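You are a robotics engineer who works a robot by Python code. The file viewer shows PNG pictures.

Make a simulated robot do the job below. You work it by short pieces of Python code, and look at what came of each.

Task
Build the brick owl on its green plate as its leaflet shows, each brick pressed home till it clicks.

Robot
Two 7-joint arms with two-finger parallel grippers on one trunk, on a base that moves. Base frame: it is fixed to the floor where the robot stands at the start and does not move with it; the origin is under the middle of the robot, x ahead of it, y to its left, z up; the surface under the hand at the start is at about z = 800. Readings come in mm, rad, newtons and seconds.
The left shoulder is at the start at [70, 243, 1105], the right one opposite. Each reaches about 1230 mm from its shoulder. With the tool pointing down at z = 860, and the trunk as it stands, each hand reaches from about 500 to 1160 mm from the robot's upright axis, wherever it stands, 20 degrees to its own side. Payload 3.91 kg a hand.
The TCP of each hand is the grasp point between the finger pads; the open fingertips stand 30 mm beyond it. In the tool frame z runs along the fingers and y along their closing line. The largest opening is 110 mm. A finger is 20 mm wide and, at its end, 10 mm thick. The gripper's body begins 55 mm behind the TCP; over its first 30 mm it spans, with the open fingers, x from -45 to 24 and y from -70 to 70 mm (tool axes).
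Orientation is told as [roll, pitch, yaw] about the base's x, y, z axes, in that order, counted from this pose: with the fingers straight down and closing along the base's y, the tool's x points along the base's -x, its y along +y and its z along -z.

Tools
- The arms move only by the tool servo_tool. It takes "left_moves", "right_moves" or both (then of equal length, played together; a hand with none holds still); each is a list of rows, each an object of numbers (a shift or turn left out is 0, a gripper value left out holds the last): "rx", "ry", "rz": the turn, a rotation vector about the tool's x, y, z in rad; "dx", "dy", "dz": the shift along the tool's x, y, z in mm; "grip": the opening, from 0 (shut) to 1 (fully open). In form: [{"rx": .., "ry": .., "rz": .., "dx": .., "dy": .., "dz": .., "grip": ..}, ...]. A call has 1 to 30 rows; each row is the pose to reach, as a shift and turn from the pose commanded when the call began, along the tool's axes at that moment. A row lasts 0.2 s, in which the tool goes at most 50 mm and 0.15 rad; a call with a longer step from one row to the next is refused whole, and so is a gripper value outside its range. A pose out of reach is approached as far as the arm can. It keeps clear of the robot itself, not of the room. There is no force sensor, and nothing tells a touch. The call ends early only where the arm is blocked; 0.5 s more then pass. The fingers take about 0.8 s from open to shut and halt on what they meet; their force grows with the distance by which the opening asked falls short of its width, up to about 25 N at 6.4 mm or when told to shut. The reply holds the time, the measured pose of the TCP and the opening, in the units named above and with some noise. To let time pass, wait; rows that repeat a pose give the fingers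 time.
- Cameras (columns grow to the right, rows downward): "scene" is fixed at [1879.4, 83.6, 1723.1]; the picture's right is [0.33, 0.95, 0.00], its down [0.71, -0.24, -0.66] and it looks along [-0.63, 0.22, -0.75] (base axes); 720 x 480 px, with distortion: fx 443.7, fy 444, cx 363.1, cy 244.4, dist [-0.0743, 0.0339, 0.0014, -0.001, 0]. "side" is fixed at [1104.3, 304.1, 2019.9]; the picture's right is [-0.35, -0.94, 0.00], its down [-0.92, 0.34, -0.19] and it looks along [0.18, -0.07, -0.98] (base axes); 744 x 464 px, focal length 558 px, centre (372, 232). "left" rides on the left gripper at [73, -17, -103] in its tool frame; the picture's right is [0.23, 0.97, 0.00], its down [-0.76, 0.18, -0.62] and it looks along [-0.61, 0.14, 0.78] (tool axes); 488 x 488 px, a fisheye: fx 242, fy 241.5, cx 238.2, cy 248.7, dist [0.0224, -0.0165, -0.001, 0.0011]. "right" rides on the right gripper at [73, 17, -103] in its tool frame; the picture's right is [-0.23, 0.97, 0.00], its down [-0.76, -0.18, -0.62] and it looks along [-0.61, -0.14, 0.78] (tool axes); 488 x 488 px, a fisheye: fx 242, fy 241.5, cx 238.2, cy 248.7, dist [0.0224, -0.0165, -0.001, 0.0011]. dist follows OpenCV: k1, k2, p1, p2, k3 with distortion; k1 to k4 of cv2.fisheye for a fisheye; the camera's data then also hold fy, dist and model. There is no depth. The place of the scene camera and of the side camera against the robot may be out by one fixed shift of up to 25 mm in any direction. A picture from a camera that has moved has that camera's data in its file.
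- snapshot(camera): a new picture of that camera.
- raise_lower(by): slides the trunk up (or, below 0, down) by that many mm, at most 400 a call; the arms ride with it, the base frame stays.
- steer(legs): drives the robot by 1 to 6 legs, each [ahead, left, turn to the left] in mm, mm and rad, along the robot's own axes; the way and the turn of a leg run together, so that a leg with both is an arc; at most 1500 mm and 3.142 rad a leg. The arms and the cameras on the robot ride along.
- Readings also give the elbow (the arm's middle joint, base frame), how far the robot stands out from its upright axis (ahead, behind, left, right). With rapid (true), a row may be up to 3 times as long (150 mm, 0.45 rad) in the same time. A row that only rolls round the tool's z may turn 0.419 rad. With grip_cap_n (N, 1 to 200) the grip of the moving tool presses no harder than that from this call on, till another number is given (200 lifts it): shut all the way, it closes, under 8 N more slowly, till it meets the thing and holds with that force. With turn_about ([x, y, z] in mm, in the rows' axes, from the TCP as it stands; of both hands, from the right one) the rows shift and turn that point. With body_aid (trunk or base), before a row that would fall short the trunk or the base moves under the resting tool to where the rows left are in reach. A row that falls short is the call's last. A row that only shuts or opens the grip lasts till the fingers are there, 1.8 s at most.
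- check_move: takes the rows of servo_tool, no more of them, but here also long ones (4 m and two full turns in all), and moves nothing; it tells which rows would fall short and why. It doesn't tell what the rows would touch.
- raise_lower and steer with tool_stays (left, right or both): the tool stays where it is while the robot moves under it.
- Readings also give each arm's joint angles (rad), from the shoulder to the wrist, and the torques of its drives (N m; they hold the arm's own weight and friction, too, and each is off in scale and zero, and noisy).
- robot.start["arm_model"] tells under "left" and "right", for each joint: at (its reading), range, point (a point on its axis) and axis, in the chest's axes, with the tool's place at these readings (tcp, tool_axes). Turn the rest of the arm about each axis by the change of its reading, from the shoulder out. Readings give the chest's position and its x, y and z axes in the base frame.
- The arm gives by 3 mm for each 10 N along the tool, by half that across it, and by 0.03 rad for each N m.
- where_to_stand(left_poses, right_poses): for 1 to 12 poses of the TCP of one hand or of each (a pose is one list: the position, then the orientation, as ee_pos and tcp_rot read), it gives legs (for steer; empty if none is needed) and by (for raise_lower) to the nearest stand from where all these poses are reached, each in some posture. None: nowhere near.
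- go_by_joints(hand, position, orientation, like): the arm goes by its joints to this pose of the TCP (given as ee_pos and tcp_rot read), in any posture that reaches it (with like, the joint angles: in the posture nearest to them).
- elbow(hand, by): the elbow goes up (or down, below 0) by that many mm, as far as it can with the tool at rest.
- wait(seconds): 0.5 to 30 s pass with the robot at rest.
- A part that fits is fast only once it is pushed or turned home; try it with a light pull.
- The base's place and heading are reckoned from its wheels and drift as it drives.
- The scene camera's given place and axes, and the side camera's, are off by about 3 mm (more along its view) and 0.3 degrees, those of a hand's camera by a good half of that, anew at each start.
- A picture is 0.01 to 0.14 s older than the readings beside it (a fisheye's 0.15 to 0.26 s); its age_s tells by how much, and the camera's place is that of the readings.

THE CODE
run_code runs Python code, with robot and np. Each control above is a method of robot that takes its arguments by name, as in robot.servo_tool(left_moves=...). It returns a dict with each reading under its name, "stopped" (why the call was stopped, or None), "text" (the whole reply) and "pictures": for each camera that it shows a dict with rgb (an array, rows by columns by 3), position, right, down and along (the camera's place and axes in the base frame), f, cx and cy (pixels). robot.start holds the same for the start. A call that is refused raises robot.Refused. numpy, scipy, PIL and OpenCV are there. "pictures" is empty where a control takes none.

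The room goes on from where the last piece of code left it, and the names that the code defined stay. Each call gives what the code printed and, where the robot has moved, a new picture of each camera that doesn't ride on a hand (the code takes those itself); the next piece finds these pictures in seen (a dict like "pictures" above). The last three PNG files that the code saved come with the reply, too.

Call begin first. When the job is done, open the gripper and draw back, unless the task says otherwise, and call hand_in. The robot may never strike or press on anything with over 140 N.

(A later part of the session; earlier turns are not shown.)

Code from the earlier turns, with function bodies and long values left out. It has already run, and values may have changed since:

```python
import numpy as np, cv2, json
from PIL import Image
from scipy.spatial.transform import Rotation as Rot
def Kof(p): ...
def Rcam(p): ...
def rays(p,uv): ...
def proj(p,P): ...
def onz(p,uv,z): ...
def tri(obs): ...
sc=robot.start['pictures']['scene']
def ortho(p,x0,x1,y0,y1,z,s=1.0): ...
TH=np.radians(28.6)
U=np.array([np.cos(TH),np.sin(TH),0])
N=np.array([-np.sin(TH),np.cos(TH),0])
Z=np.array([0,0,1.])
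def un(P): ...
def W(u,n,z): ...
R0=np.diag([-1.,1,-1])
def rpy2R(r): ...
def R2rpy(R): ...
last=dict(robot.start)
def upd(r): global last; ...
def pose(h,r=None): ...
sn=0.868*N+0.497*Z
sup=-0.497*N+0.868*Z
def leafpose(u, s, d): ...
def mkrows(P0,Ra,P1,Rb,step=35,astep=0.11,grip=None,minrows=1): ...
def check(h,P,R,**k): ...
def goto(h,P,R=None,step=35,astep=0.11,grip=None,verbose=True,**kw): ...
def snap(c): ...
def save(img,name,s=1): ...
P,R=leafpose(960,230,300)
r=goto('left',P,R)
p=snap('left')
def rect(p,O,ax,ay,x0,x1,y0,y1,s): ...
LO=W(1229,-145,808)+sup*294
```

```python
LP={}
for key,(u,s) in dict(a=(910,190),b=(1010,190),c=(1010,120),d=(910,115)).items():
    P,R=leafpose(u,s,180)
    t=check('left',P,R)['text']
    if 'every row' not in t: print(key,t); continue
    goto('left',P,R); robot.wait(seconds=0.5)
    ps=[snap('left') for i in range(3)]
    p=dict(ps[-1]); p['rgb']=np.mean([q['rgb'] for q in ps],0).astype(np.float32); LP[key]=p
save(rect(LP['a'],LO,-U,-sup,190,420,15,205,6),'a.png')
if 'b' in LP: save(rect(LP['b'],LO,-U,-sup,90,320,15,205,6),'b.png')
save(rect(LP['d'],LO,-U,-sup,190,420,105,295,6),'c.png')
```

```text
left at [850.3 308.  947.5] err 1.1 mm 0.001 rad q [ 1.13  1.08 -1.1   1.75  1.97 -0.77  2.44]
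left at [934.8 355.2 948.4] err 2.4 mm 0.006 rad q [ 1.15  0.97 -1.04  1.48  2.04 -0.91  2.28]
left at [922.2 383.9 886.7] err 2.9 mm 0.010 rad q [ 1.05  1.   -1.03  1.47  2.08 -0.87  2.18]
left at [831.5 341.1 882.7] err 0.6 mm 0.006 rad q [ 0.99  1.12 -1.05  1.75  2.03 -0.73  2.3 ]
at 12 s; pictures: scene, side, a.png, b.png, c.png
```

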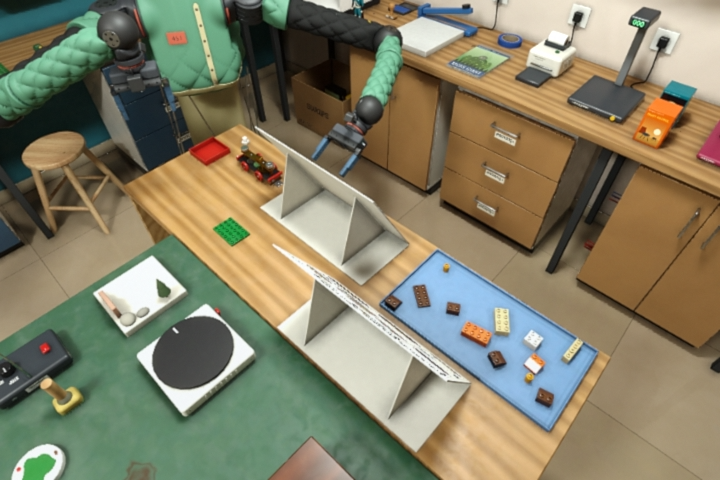

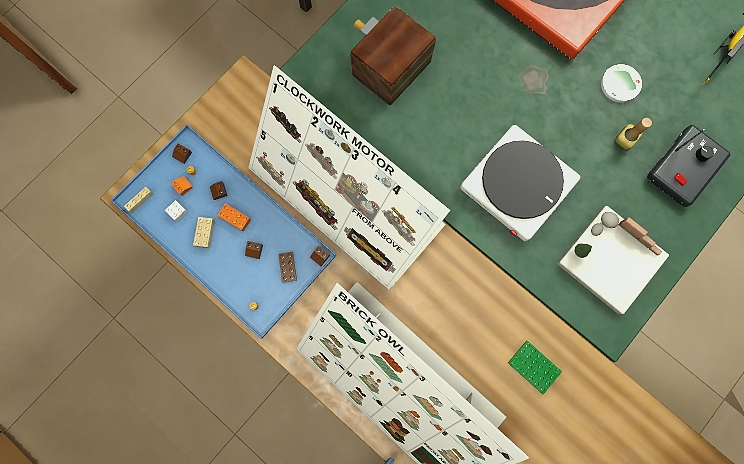

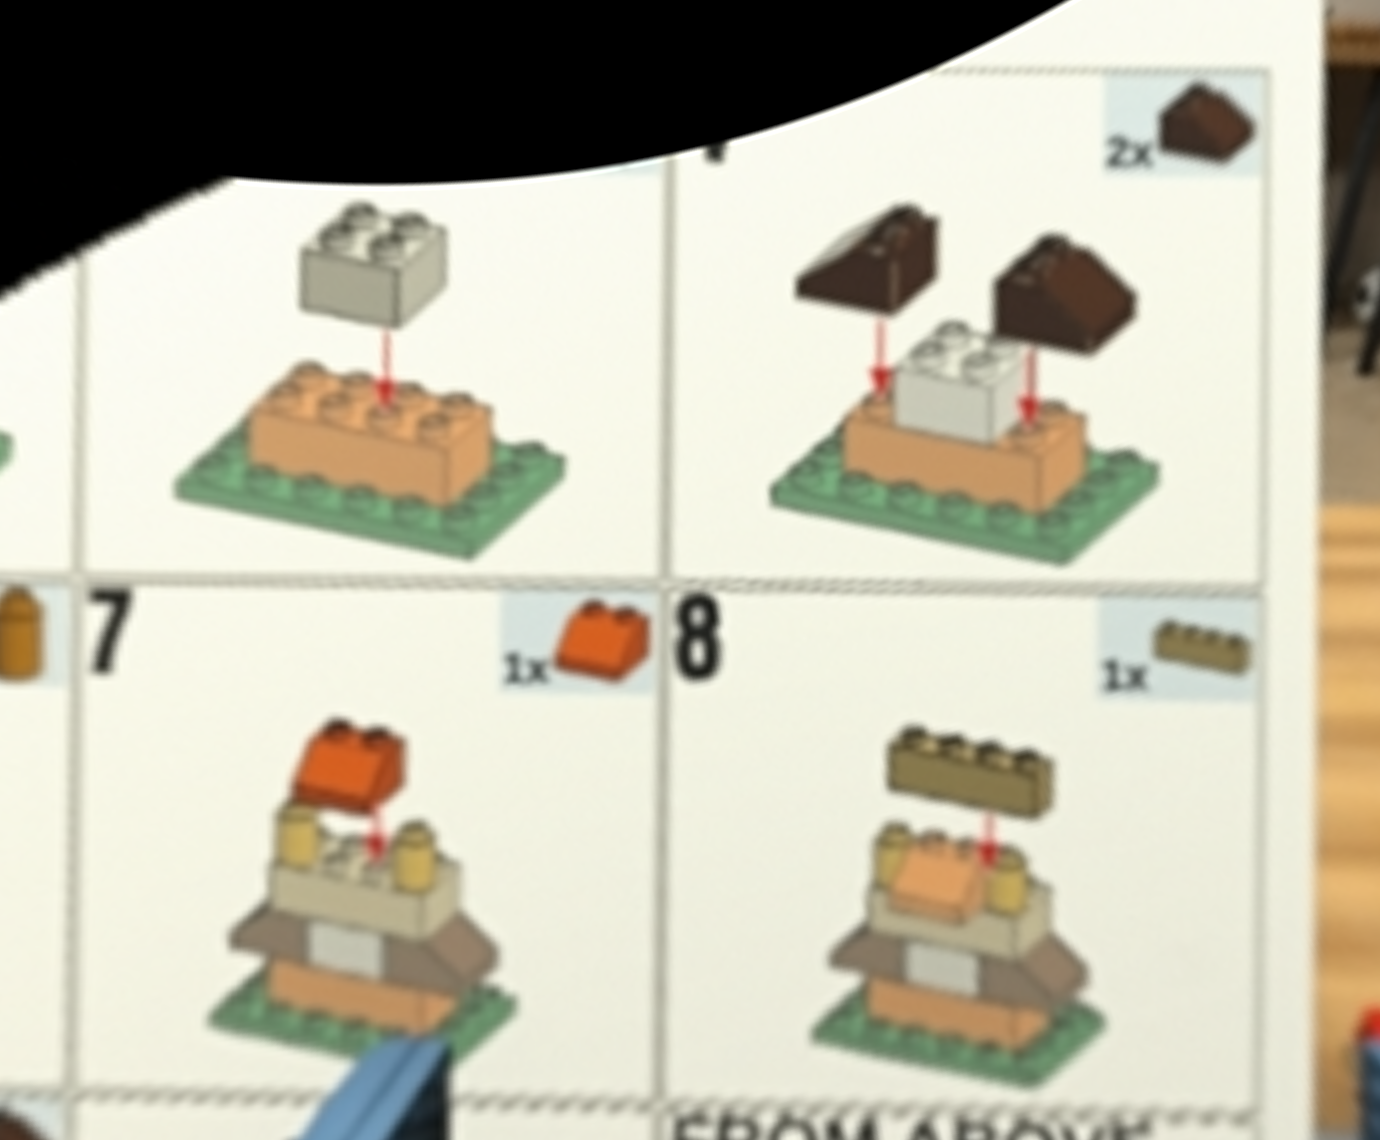

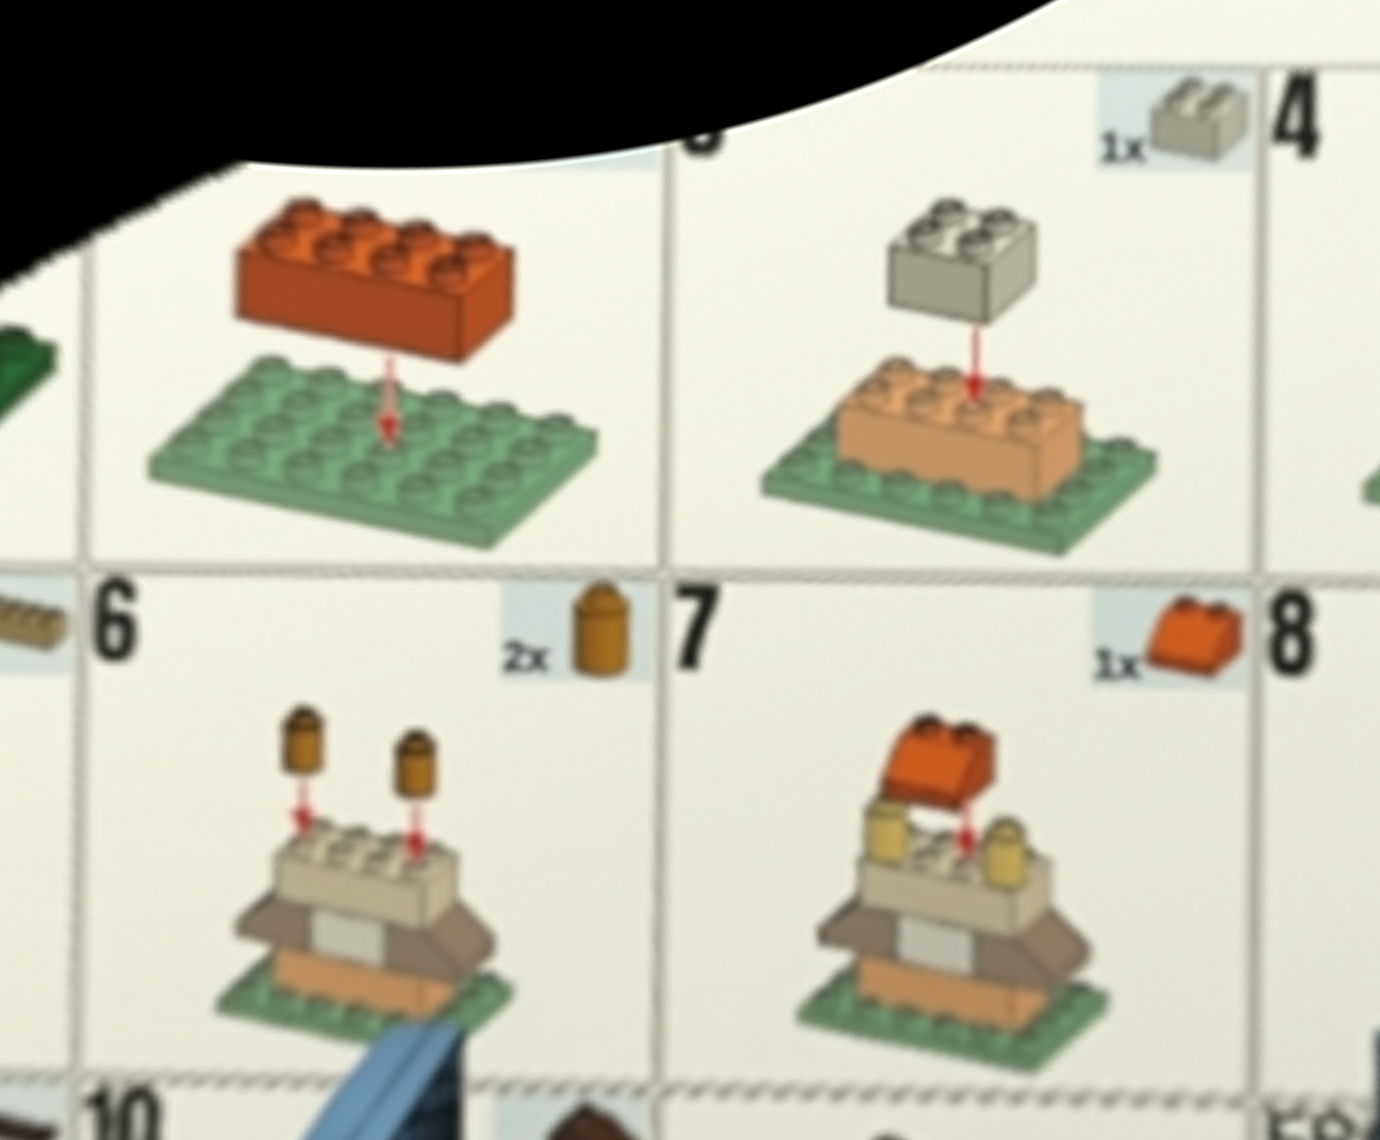

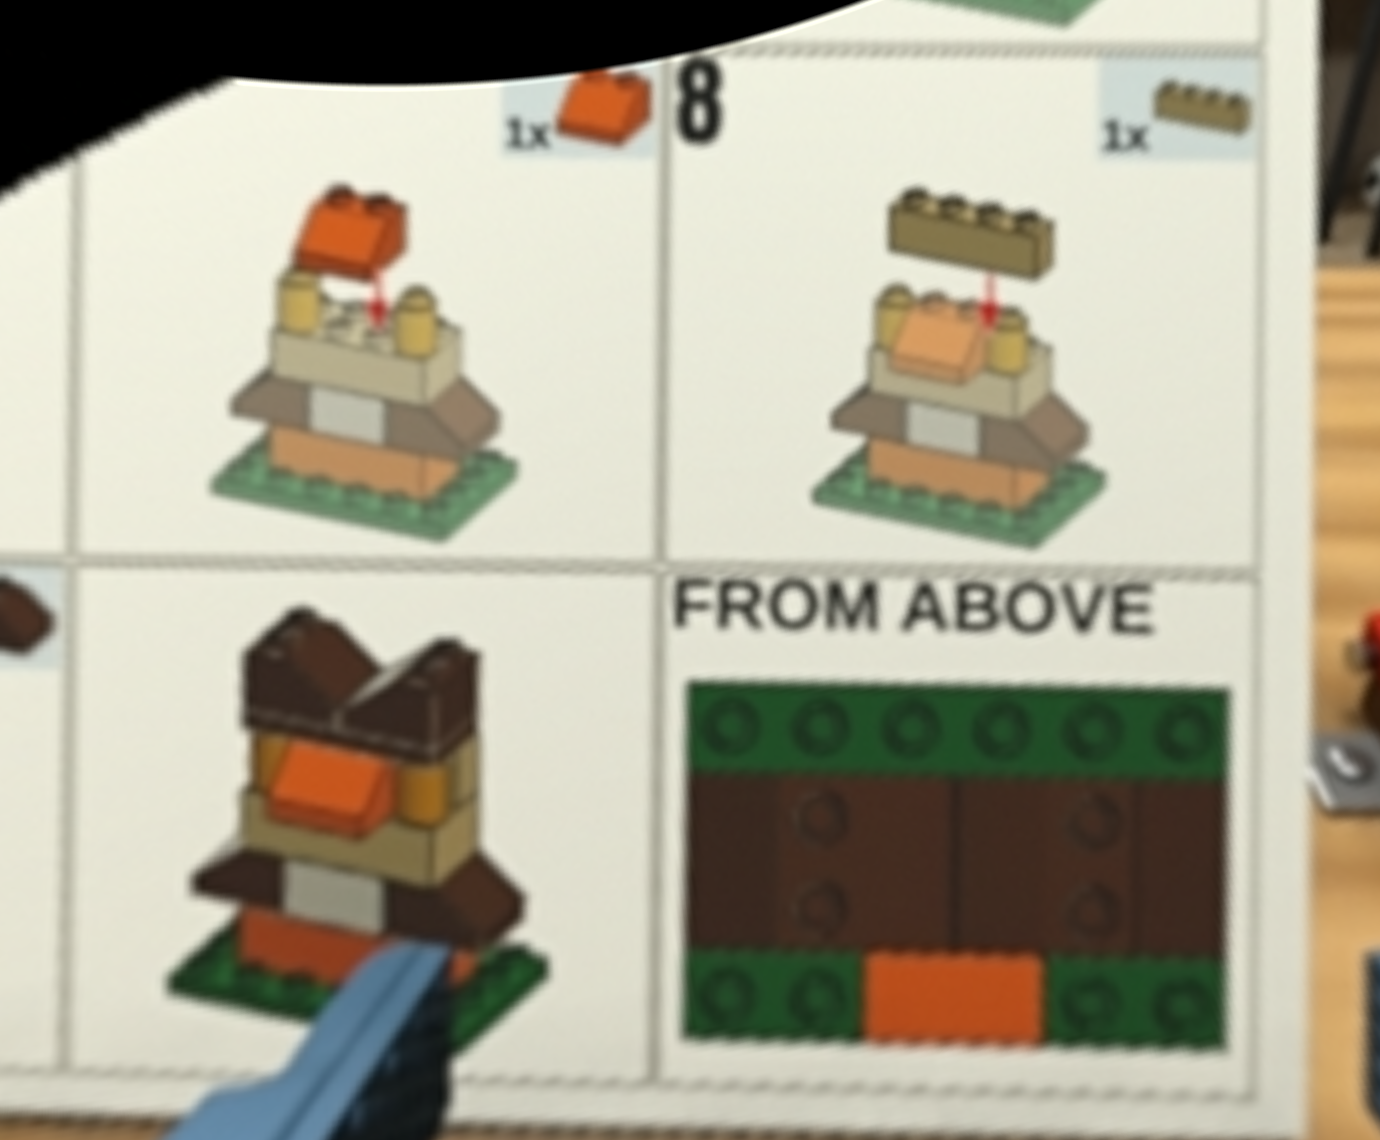

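```python
for key,(u,s) in dict(e=(1090,105)).items():
    P,R=leafpose(u,s,180)
    t=check('left',P,R)['text']
    if 'every row' not in t: print(key,t); continue
    goto('left',P,R); robot.wait(seconds=0.5)
    ps=[snap('left') for i in range(3)]
    p=dict(ps[-1]); p['rgb']=np.mean([q['rgb'] for q in ps],0).astype(np.float32); LP[key]=p
save(rect(LP['c'],LO,-U,-sup,90,320,105,295,6),'a.png')
if 'e' in LP: save(rect(LP['e'],LO,-U,-sup,-10,220,105,295,6),'b.png')
P,R=leafpose(960,230,320); goto('left',P,R)
p=snap('left'); save(p['rgb'],'c.png',2)
```

```text
left at [986.9 433.4 870.6] err 4.2 mm 0.006 rad q [ 1.1   0.89 -1.01  1.19  2.13 -1.    2.01]
left at [ 846.1  418.8 1056.2] err 4.9 mm 0.004 rad q [ 1.19  1.17 -0.98  1.66  2.11 -0.98  2.37]
at 16 s; pictures: scene, side, a.png, b.png, c.png
```

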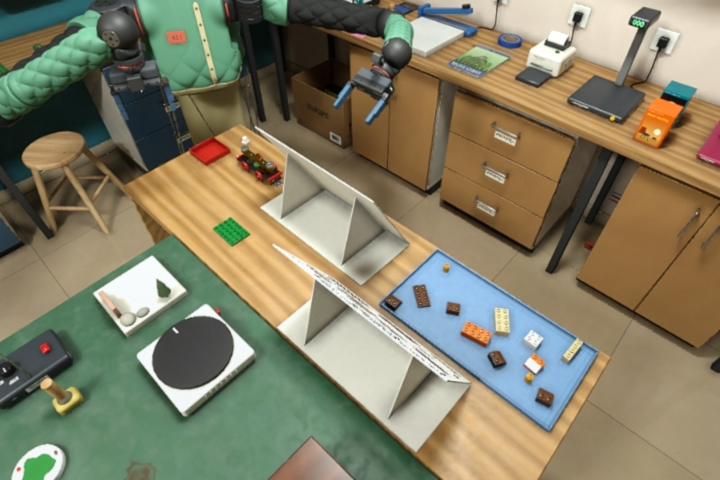

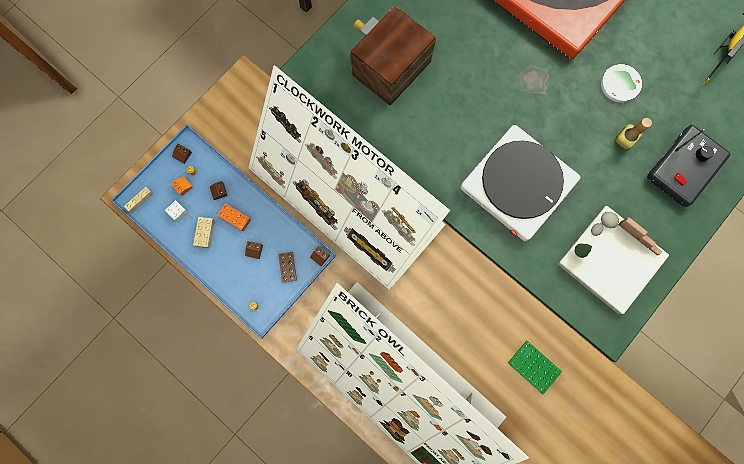

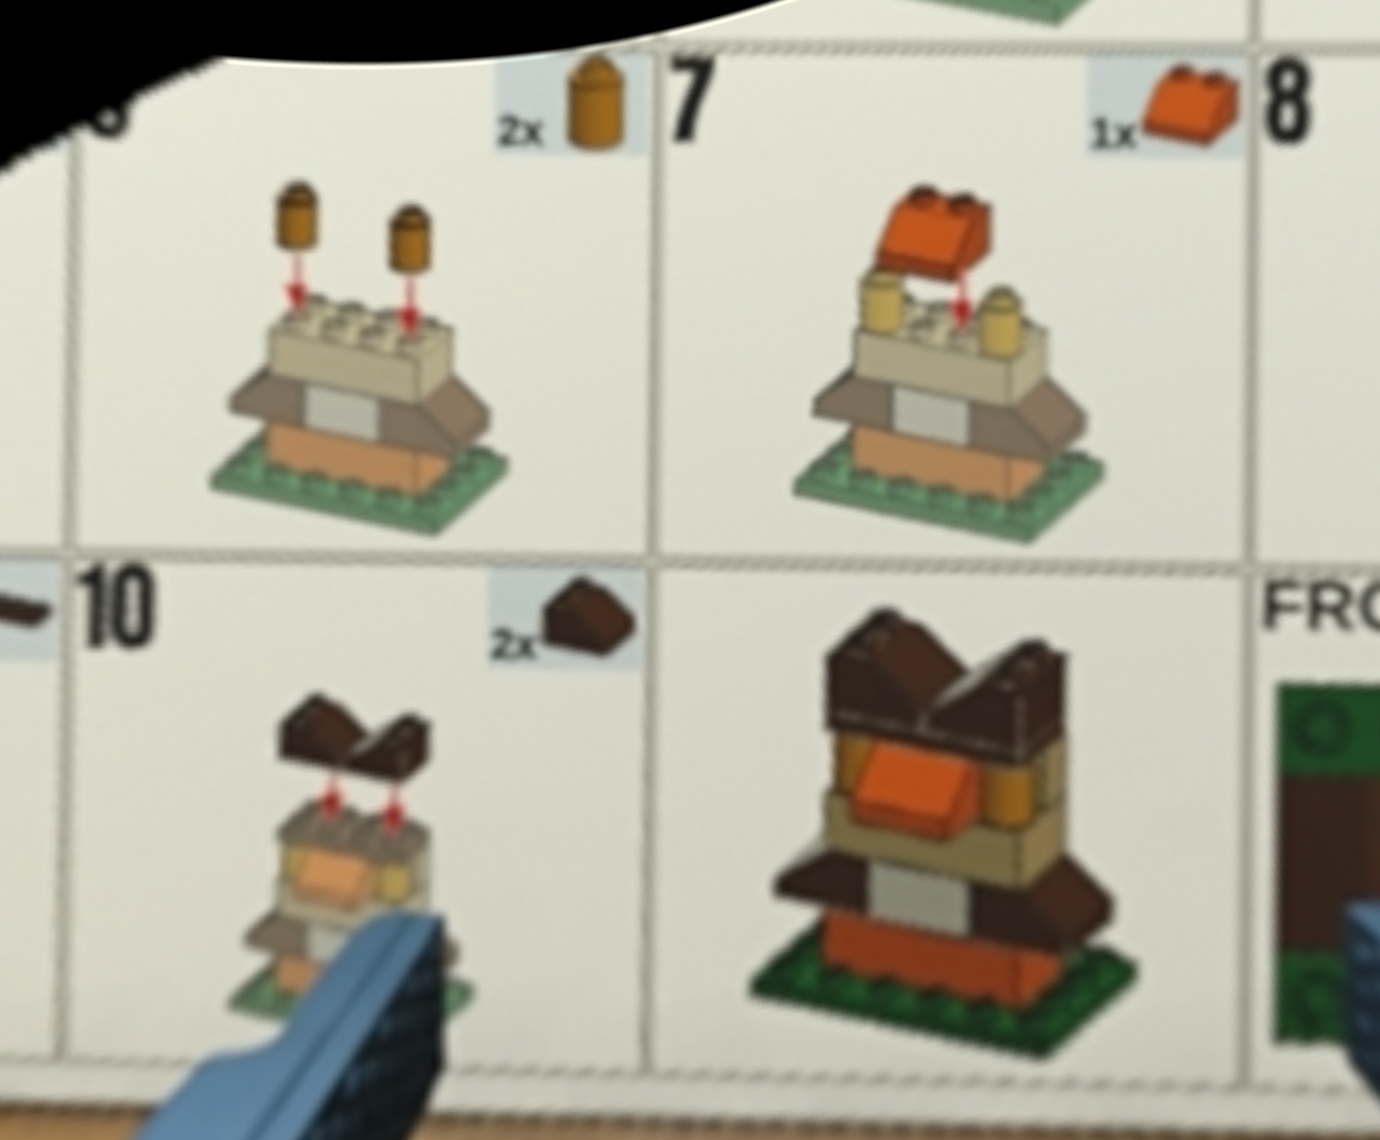

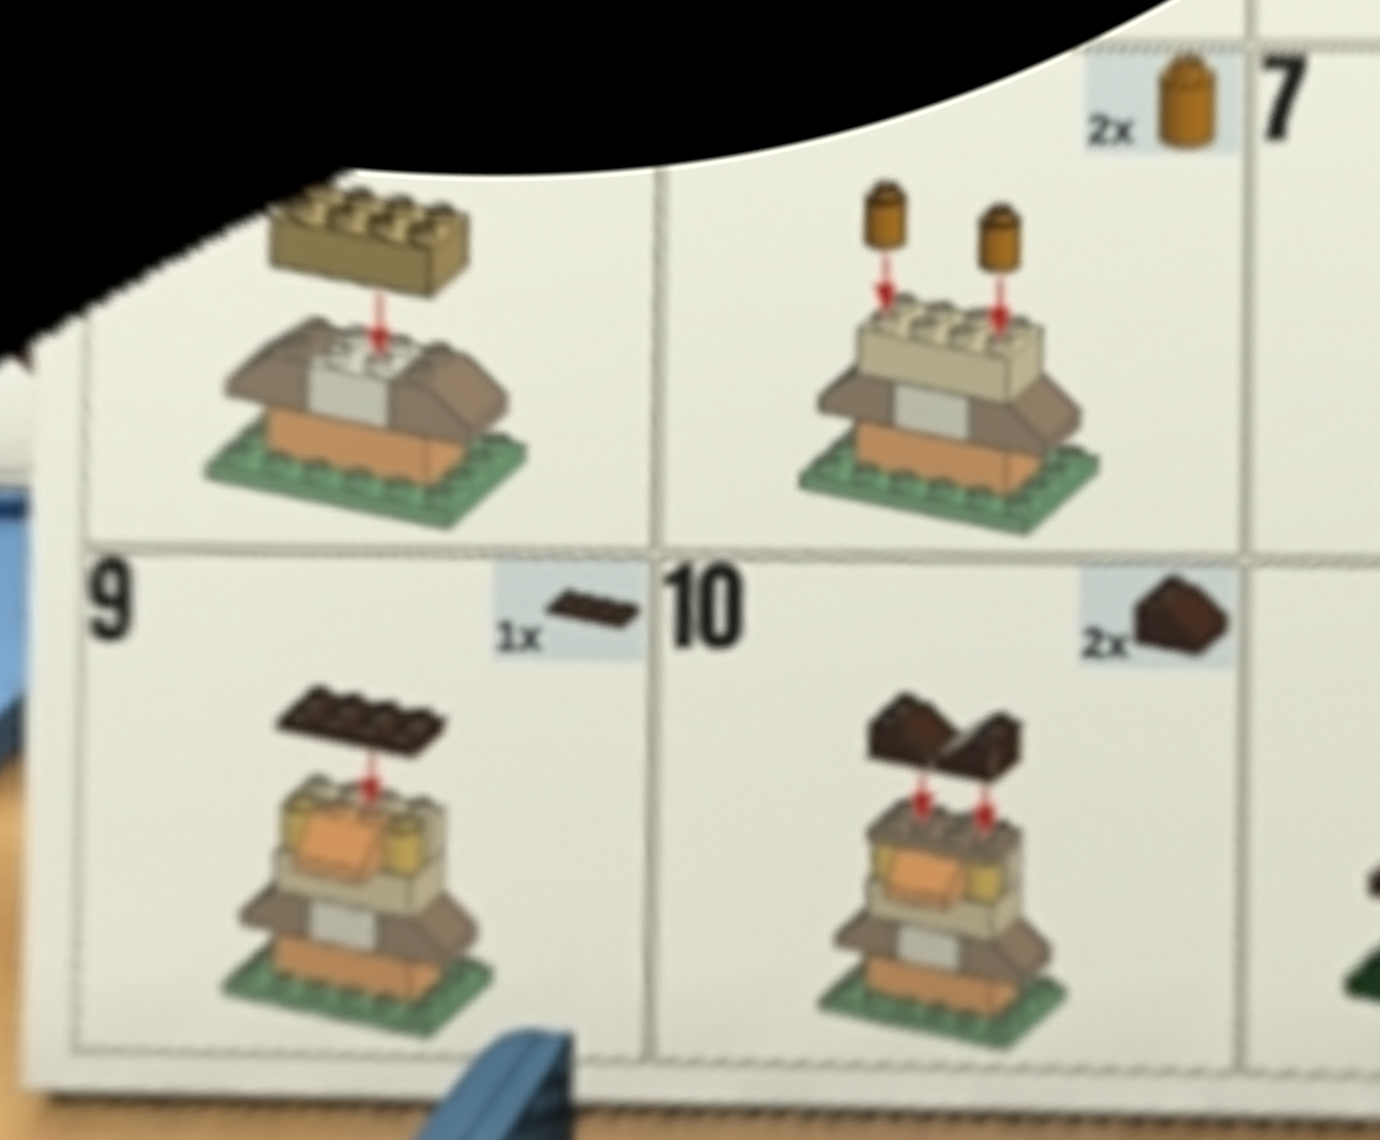

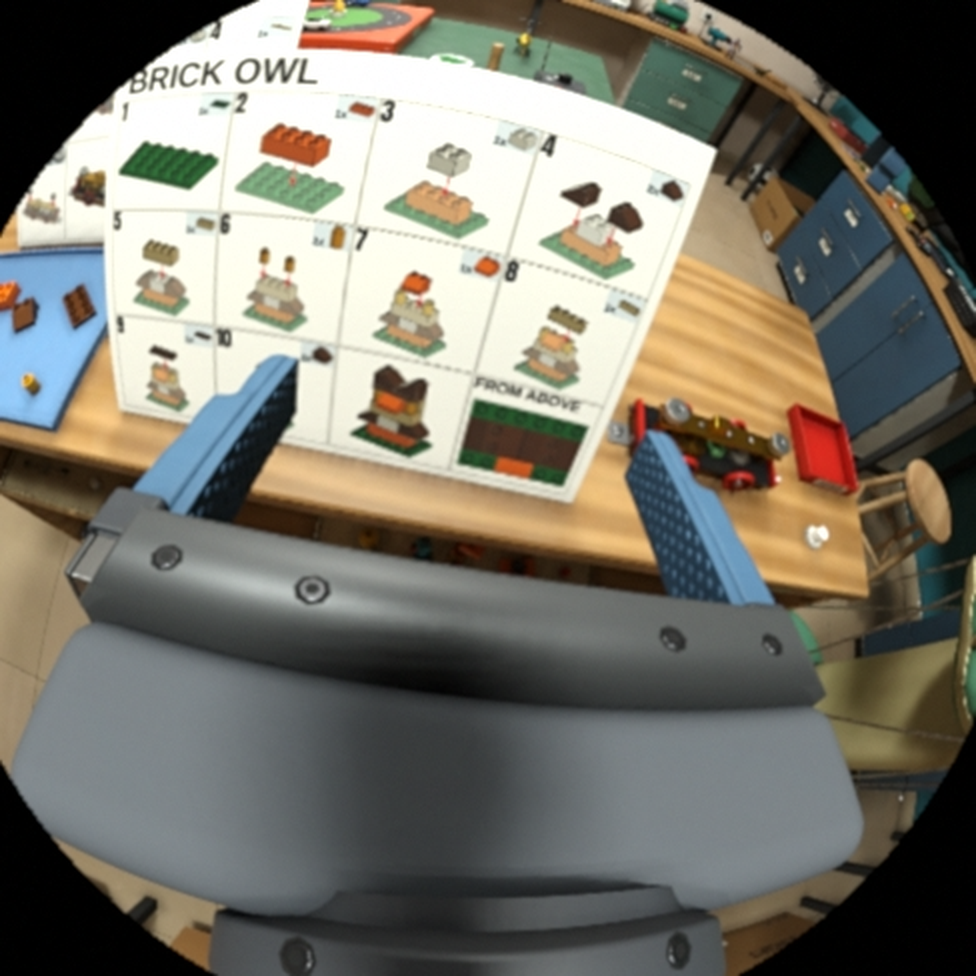

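```python
def yawR(deg): return rpy2R([0,0,np.radians(deg)])
r=goto('right',[900,-40,1000],yawR(28.6))
r=goto('right',[937,4,900],yawR(28.6))
for i in range(5):
    r=upd(robot.wait(seconds=0.5)); print(r['time'],r['right_ee_pos'],r['right_tcp_rot'],r['chest position'],r['right_joint angles'])
p=snap('right'); save(p['rgb'],'a.png',2)
print(p['position'],pose('right'))
import os; print(os.cpu_count())
try:
    import numba; print('numba')
except Exception as e: print(e)
import shutil; print(shutil.which('gcc'),shutil.which('cc'))
```

```text
right at [902.2 -41.5 999.7] err 2.7 mm 0.002 rad q [ 1.6   0.42 -1.44  1.38 -1.57  1.71 -2.68]
right at [936.    3.4 903.1] err 3.3 mm 0.002 rad q [ 1.52  0.31 -1.49  1.24 -1.64  1.61 -2.72]
20.5 [936.5, 4.7, 901.9] [-0.001, 0.002, 0.5] [11.7, 4.6, 1103.0] [1.52, 0.314, -1.489, 1.241, -1.644, 1.613, -2.719]
21.0 [936.5, 4.5, 902.0] [-0.001, 0.002, 0.5] [11.7, 4.6, 1103.0] [1.52, 0.314, -1.489, 1.241, -1.644, 1.613, -2.719]
21.5 [936.5, 4.5, 902.1] [-0.001, 0.002, 0.5] [11.7, 4.6, 1103.0] [1.52, 0.314, -1.489, 1.241, -1.644, 1.613, -2.719]
22.1 [936.5, 4.5, 902.1] [-0.001, 0.002, 0.5] [11.7, 4.5, 1103.0] [1.52, 0.314, -1.489, 1.241, -1.644, 1.613, -2.719]
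22.6 [936.5, 4.5, 902.1] [-0.001, 0.002, 0.5] [11.7, 4.5, 1103.0] [1.52, 0.314, -1.489, 1.241, -1.644, 1.613, -2.719]
[ 865.   -15.8 1004.4] (array([936.5,   4.5, 902.1]), array([[-0.88, -0.48, -0.  ],
       [-0.48,  0.88, -0.  ],
       [ 0.  , -0.  , -1.  ]]))
2
No module named 'numba'
None None
at 23 s; pictures: scene, side, a.png
```

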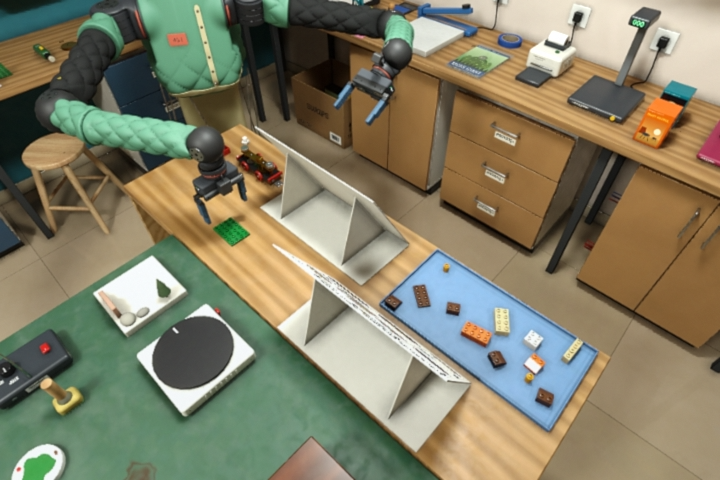

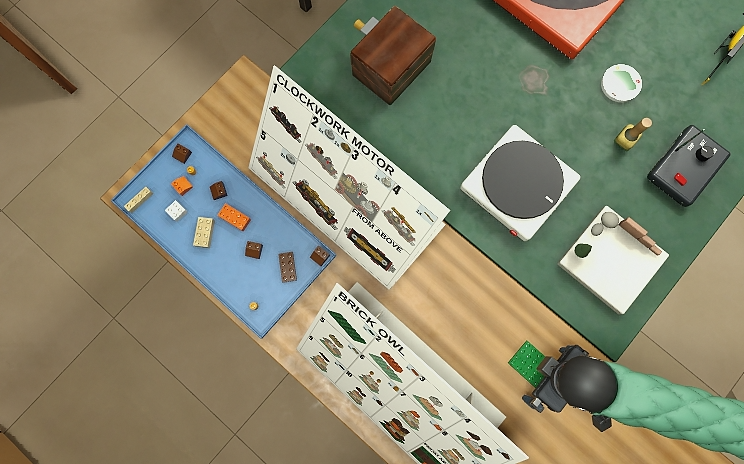

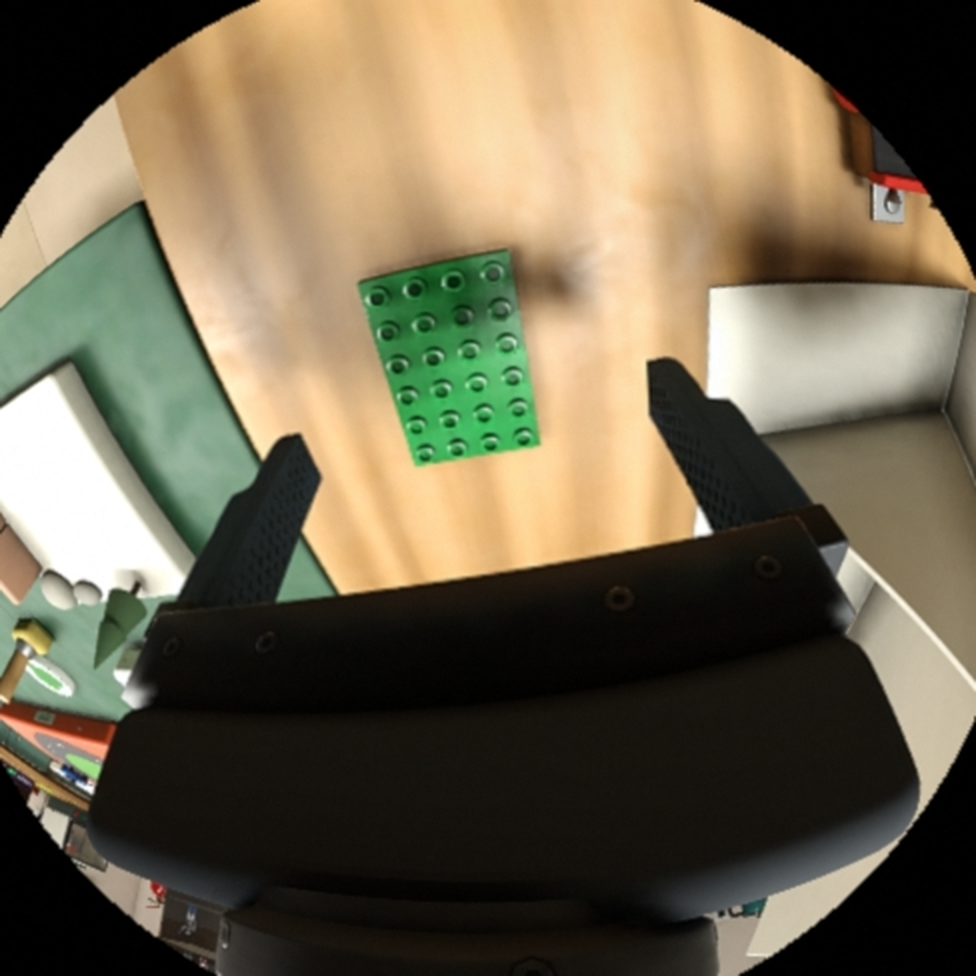

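```python
def settle(t=0.5): return upd(robot.wait(seconds=t))
def shot(h,n=2):
    r=settle()
    ps=[snap(h) for i in range(n)]
    p=dict(ps[-1]); p['rgb']=np.mean([q['rgb'] for q in ps],0).astype(np.float32)
    p['position']=np.mean([q['position'] for q in ps],0)
    for k in('right','down','along'): p[k]=np.mean([q[k] for q in ps],0)
    p['tP'],p['tR']=pose(h); p['gw']=r[h+'_grip_width']; p['hand']=h; p['q']=np.array(r[h+'_joint angles'])
    return p
def mv(h,P,R=None,**k):
    r=goto(h,P,R,verbose=False,**k); return r
CAL=[]
PC=np.array([937,4,0.])
for (yaw,dx,dy,z) in [(28.6,0,0,900),(28.6,0,0,860),(28.6,-30,0,860),(28.6,20,20,900),(-16,0,0,870),(-61.4,0,0,900),(-61.4,0,0,860),(-106,0,0,870),(-151.4,0,0,860),(-151.4,0,0,930),(-196,0,0,880),(-241,0,0,880)]:
    settle()
    R=yawR(yaw); mv('right',PC+Z*z+R@np.array([dx,dy,0]),R)
    p=shot('right'); CAL.append(p)
    print(yaw,p['tP'],p['tR'].T@(p['position']-p['tP']),np.round(p['tR'].T@p['along'],4).tolist(),p['q'])
def crop(p,P,half=60,s=4):
    c=proj(p,P)[0]; x0=int(c[0]-half); y0=int(c[1]-half)
    M=np.array([[s,0,-x0*s+(s-1)/2],[0,s,-y0*s+(s-1)/2]],float)
    return cv2.warpAffine(p['rgb'],M,(2*half*s,2*half*s),flags=cv2.INTER_CUBIC)
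ims=[crop(p,[937,4,806],85,2) for p in CAL]
save(np.vstack([np.hstack(ims[i:i+4]) for i in(0,4,8)]),'a.png')
save(crop(CAL[1],[937,4,806],85,7),'b.png')
```

```text
28.6 [937.5   3.6 900.1] [  73.65   18.16 -101.88] [-0.6078, -0.1408, 0.7816] [ 1.52  0.32 -1.49  1.25 -1.64  1.61 -2.72]
28.6 [937.1   5.6 859.4] [  74.02   15.82 -103.95] [-0.607, -0.1416, 0.782] [ 1.48  0.31 -1.51  1.24 -1.67  1.56 -2.72]
28.6 [962.5  17.3 858.1] [  71.53   17.7  -103.35] [-0.6075, -0.1435, 0.7811] [ 1.49  0.25 -1.51  1.12 -1.67  1.57 -2.77]
28.6 [910.1  13.1 901.4] [  72.68   15.06 -101.82] [-0.6061, -0.1429, 0.7825] [ 1.52  0.34 -1.49  1.33 -1.65  1.61 -2.65]
-16 [938.1   1.6 871.2] [  73.83   18.89 -102.23] [-0.6065, -0.142, 0.7823] [ 1.48  0.32 -1.49  1.24 -1.67  1.59 -1.94]
-61.4 [934.3   4.9 899.7] [  71.45   17.87 -102.73] [-0.6071, -0.1403, 0.7821] [ 1.5   0.32 -1.45  1.25 -1.67  1.62 -1.14]
-61.4 [937.9   5.  858. ] [  72.41   16.06 -104.44] [-0.6069, -0.1404, 0.7822] [ 1.46  0.31 -1.47  1.24 -1.7   1.59 -1.16]
-106 [935.9   3.8 871.7] [  72.03   17.54 -102.96] [-0.6069, -0.141, 0.7822] [ 1.46  0.31 -1.44  1.24 -1.71  1.62 -0.37]
-151.4 [938.7   3.2 860.8] [  72.09   15.5  -101.94] [-0.6065, -0.1429, 0.7821] [ 1.43  0.31 -1.42  1.23 -1.74  1.62  0.41]
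-151.4 [936.5   1.8 930. ] [  73.06   17.06 -103.04] [-0.606, -0.1433, 0.7824] [ 1.5   0.31 -1.39  1.24 -1.69  1.69  0.41]
-196 [936.6   5.9 879.9] [  72.08   15.86 -103.03] [-0.6072, -0.1403, 0.782] [ 1.43  0.3  -1.38  1.24 -1.75  1.66  1.2 ]
-241 [937.    5.7 879.1] [  73.64   17.74 -103.1 ] [-0.6075, -0.1427, 0.7813] [ 1.41  0.3  -1.34  1.24 -1.78  1.69  1.97]
at 52 s; pictures: scene, side, a.png, b.png
```

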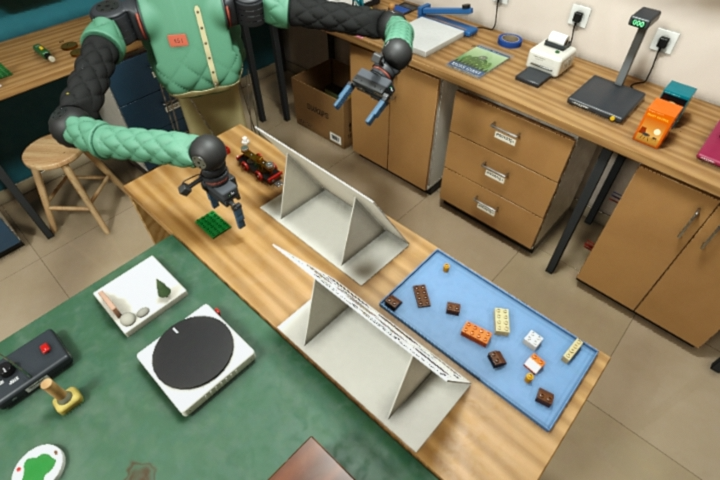

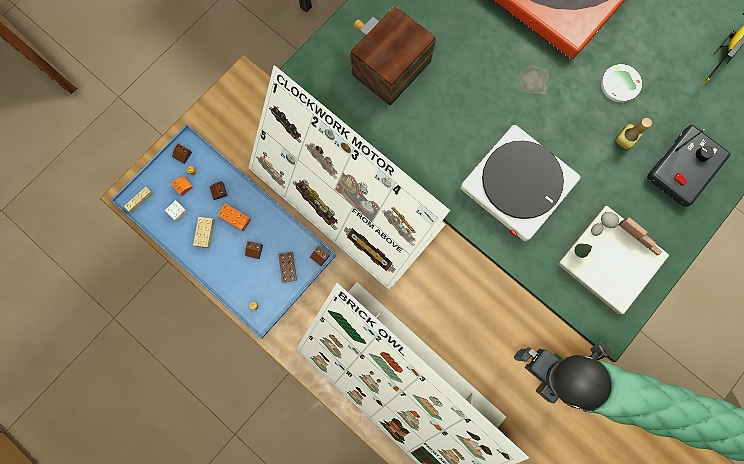

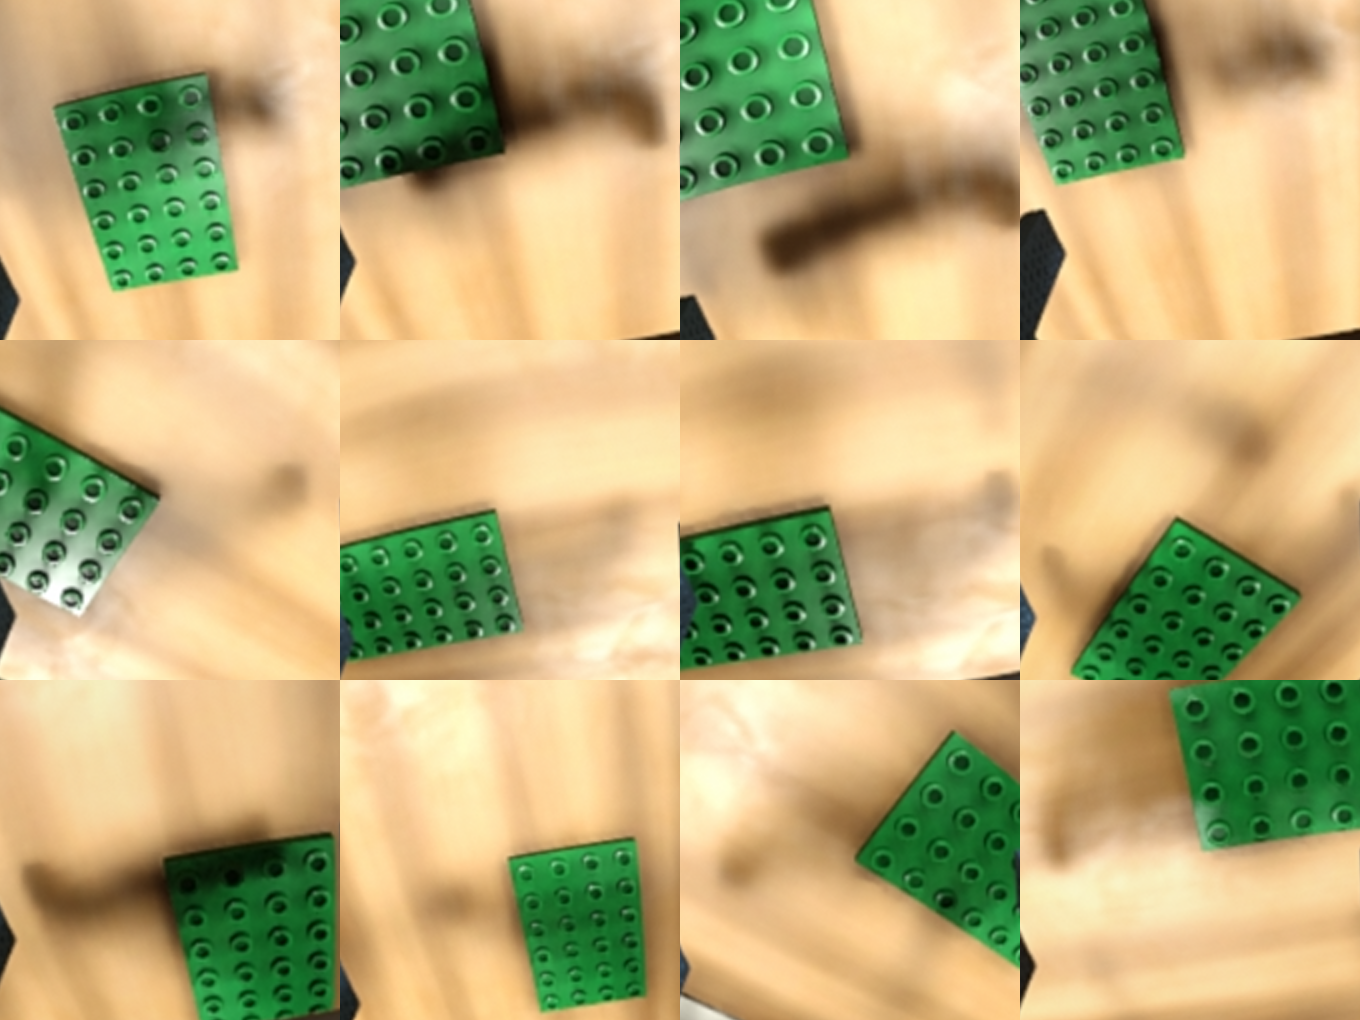

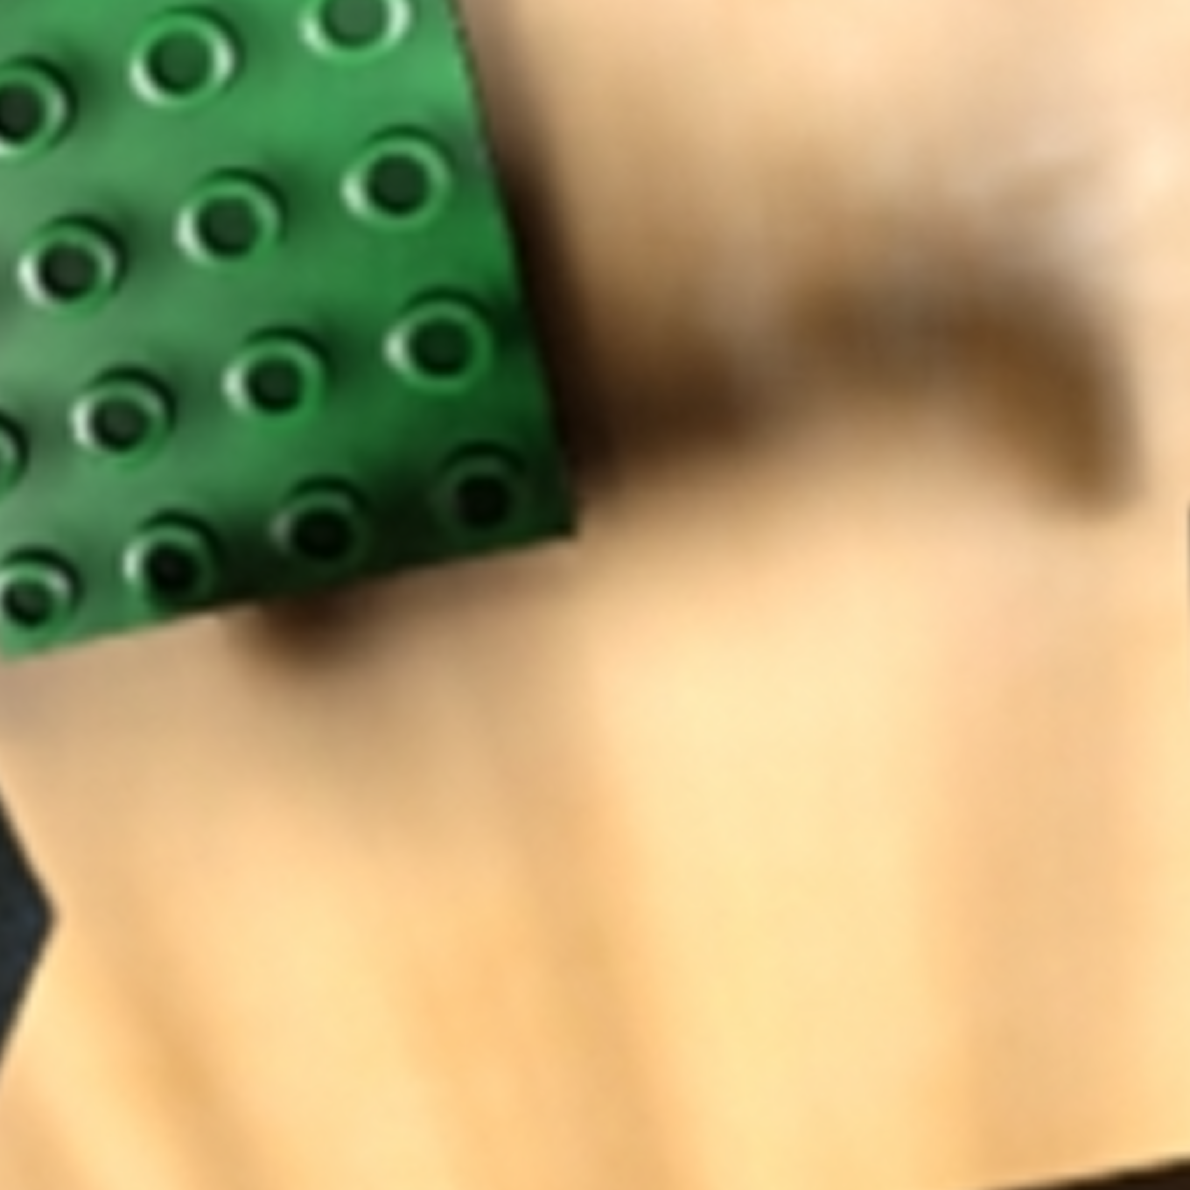

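```python
mv('right',[937,4,980],yawR(-241)); settle(); mv('right',[900,-60,1020],yawR(-61.4)); settle()
ims=[]
for p in CAL:
    im=ortho(p,820,1020,-120,80,806,1.7).copy()
    for x in range(850,1020,50):
        cv2.line(im,(0,int((1020-x)*1.7)),(340,int((1020-x)*1.7)),(0,0,255),1)
    for y in range(-100,80,50):
        cv2.line(im,(int((80-y)*1.7),0),(int((80-y)*1.7),340),(0,0,255),1)
    ims.append(im[:340,:340])
save(np.vstack([np.hstack(ims[i:i+4]) for i in(0,4,8)]),'a.png')
save(np.hstack([CAL[0]['rgb'],CAL[1]['rgb'],CAL[2]['rgb']]),'b.png')
print(last['text'])
```

```text
right at [935.4   2.1 981.7] err 3.0 mm 0.005 rad q [ 1.51  0.3  -1.3   1.24 -1.72  1.78  1.98]
time: 60.5
left_ee_pos: [845.6, 418.2, 1055.3]
left_tcp_rot: [0.004, 1.048, 2.073]
left_grip_width: 110.1
left_joint angles: [1.218, 1.173, -0.997, 1.66, 2.119, -0.986, 2.375]
left_joint torques: [37.54, 14.85, 14.7, -1.75, 0.83, 0.47, -0.03]
left_elbow: [301.9, 728.4, 1038.6]
right_ee_pos: [901.3, -58.4, 1021.0]
right_tcp_rot: [0.003, 0.0, -1.073]
right_grip_width: 110.1
right_joint angles: [1.578, 0.438, -1.353, 1.393, -1.613, 1.778, -1.117]
right_joint torques: [42.27, 0.74, 14.25, 1.86, -0.02, -0.19, -0.39]
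right_elbow: [574.5, -440.7, 1113.6]
trunk travel left (down, up): [-549.0, 391.0]
robot x, y, heading: [0.0, -3.7, 0.0]
stands out: [968.0, 270.0, 821.0, 527.0]
chest position: [11.6, 3.5, 1101.3]
chest axes: [[0.9999, -0.0001, -0.0103], [0.0, 1.0, -0.003], [0.0103, 0.003, 0.9999]]
at 60 s; pictures: scene, side, a.png, b.png
```

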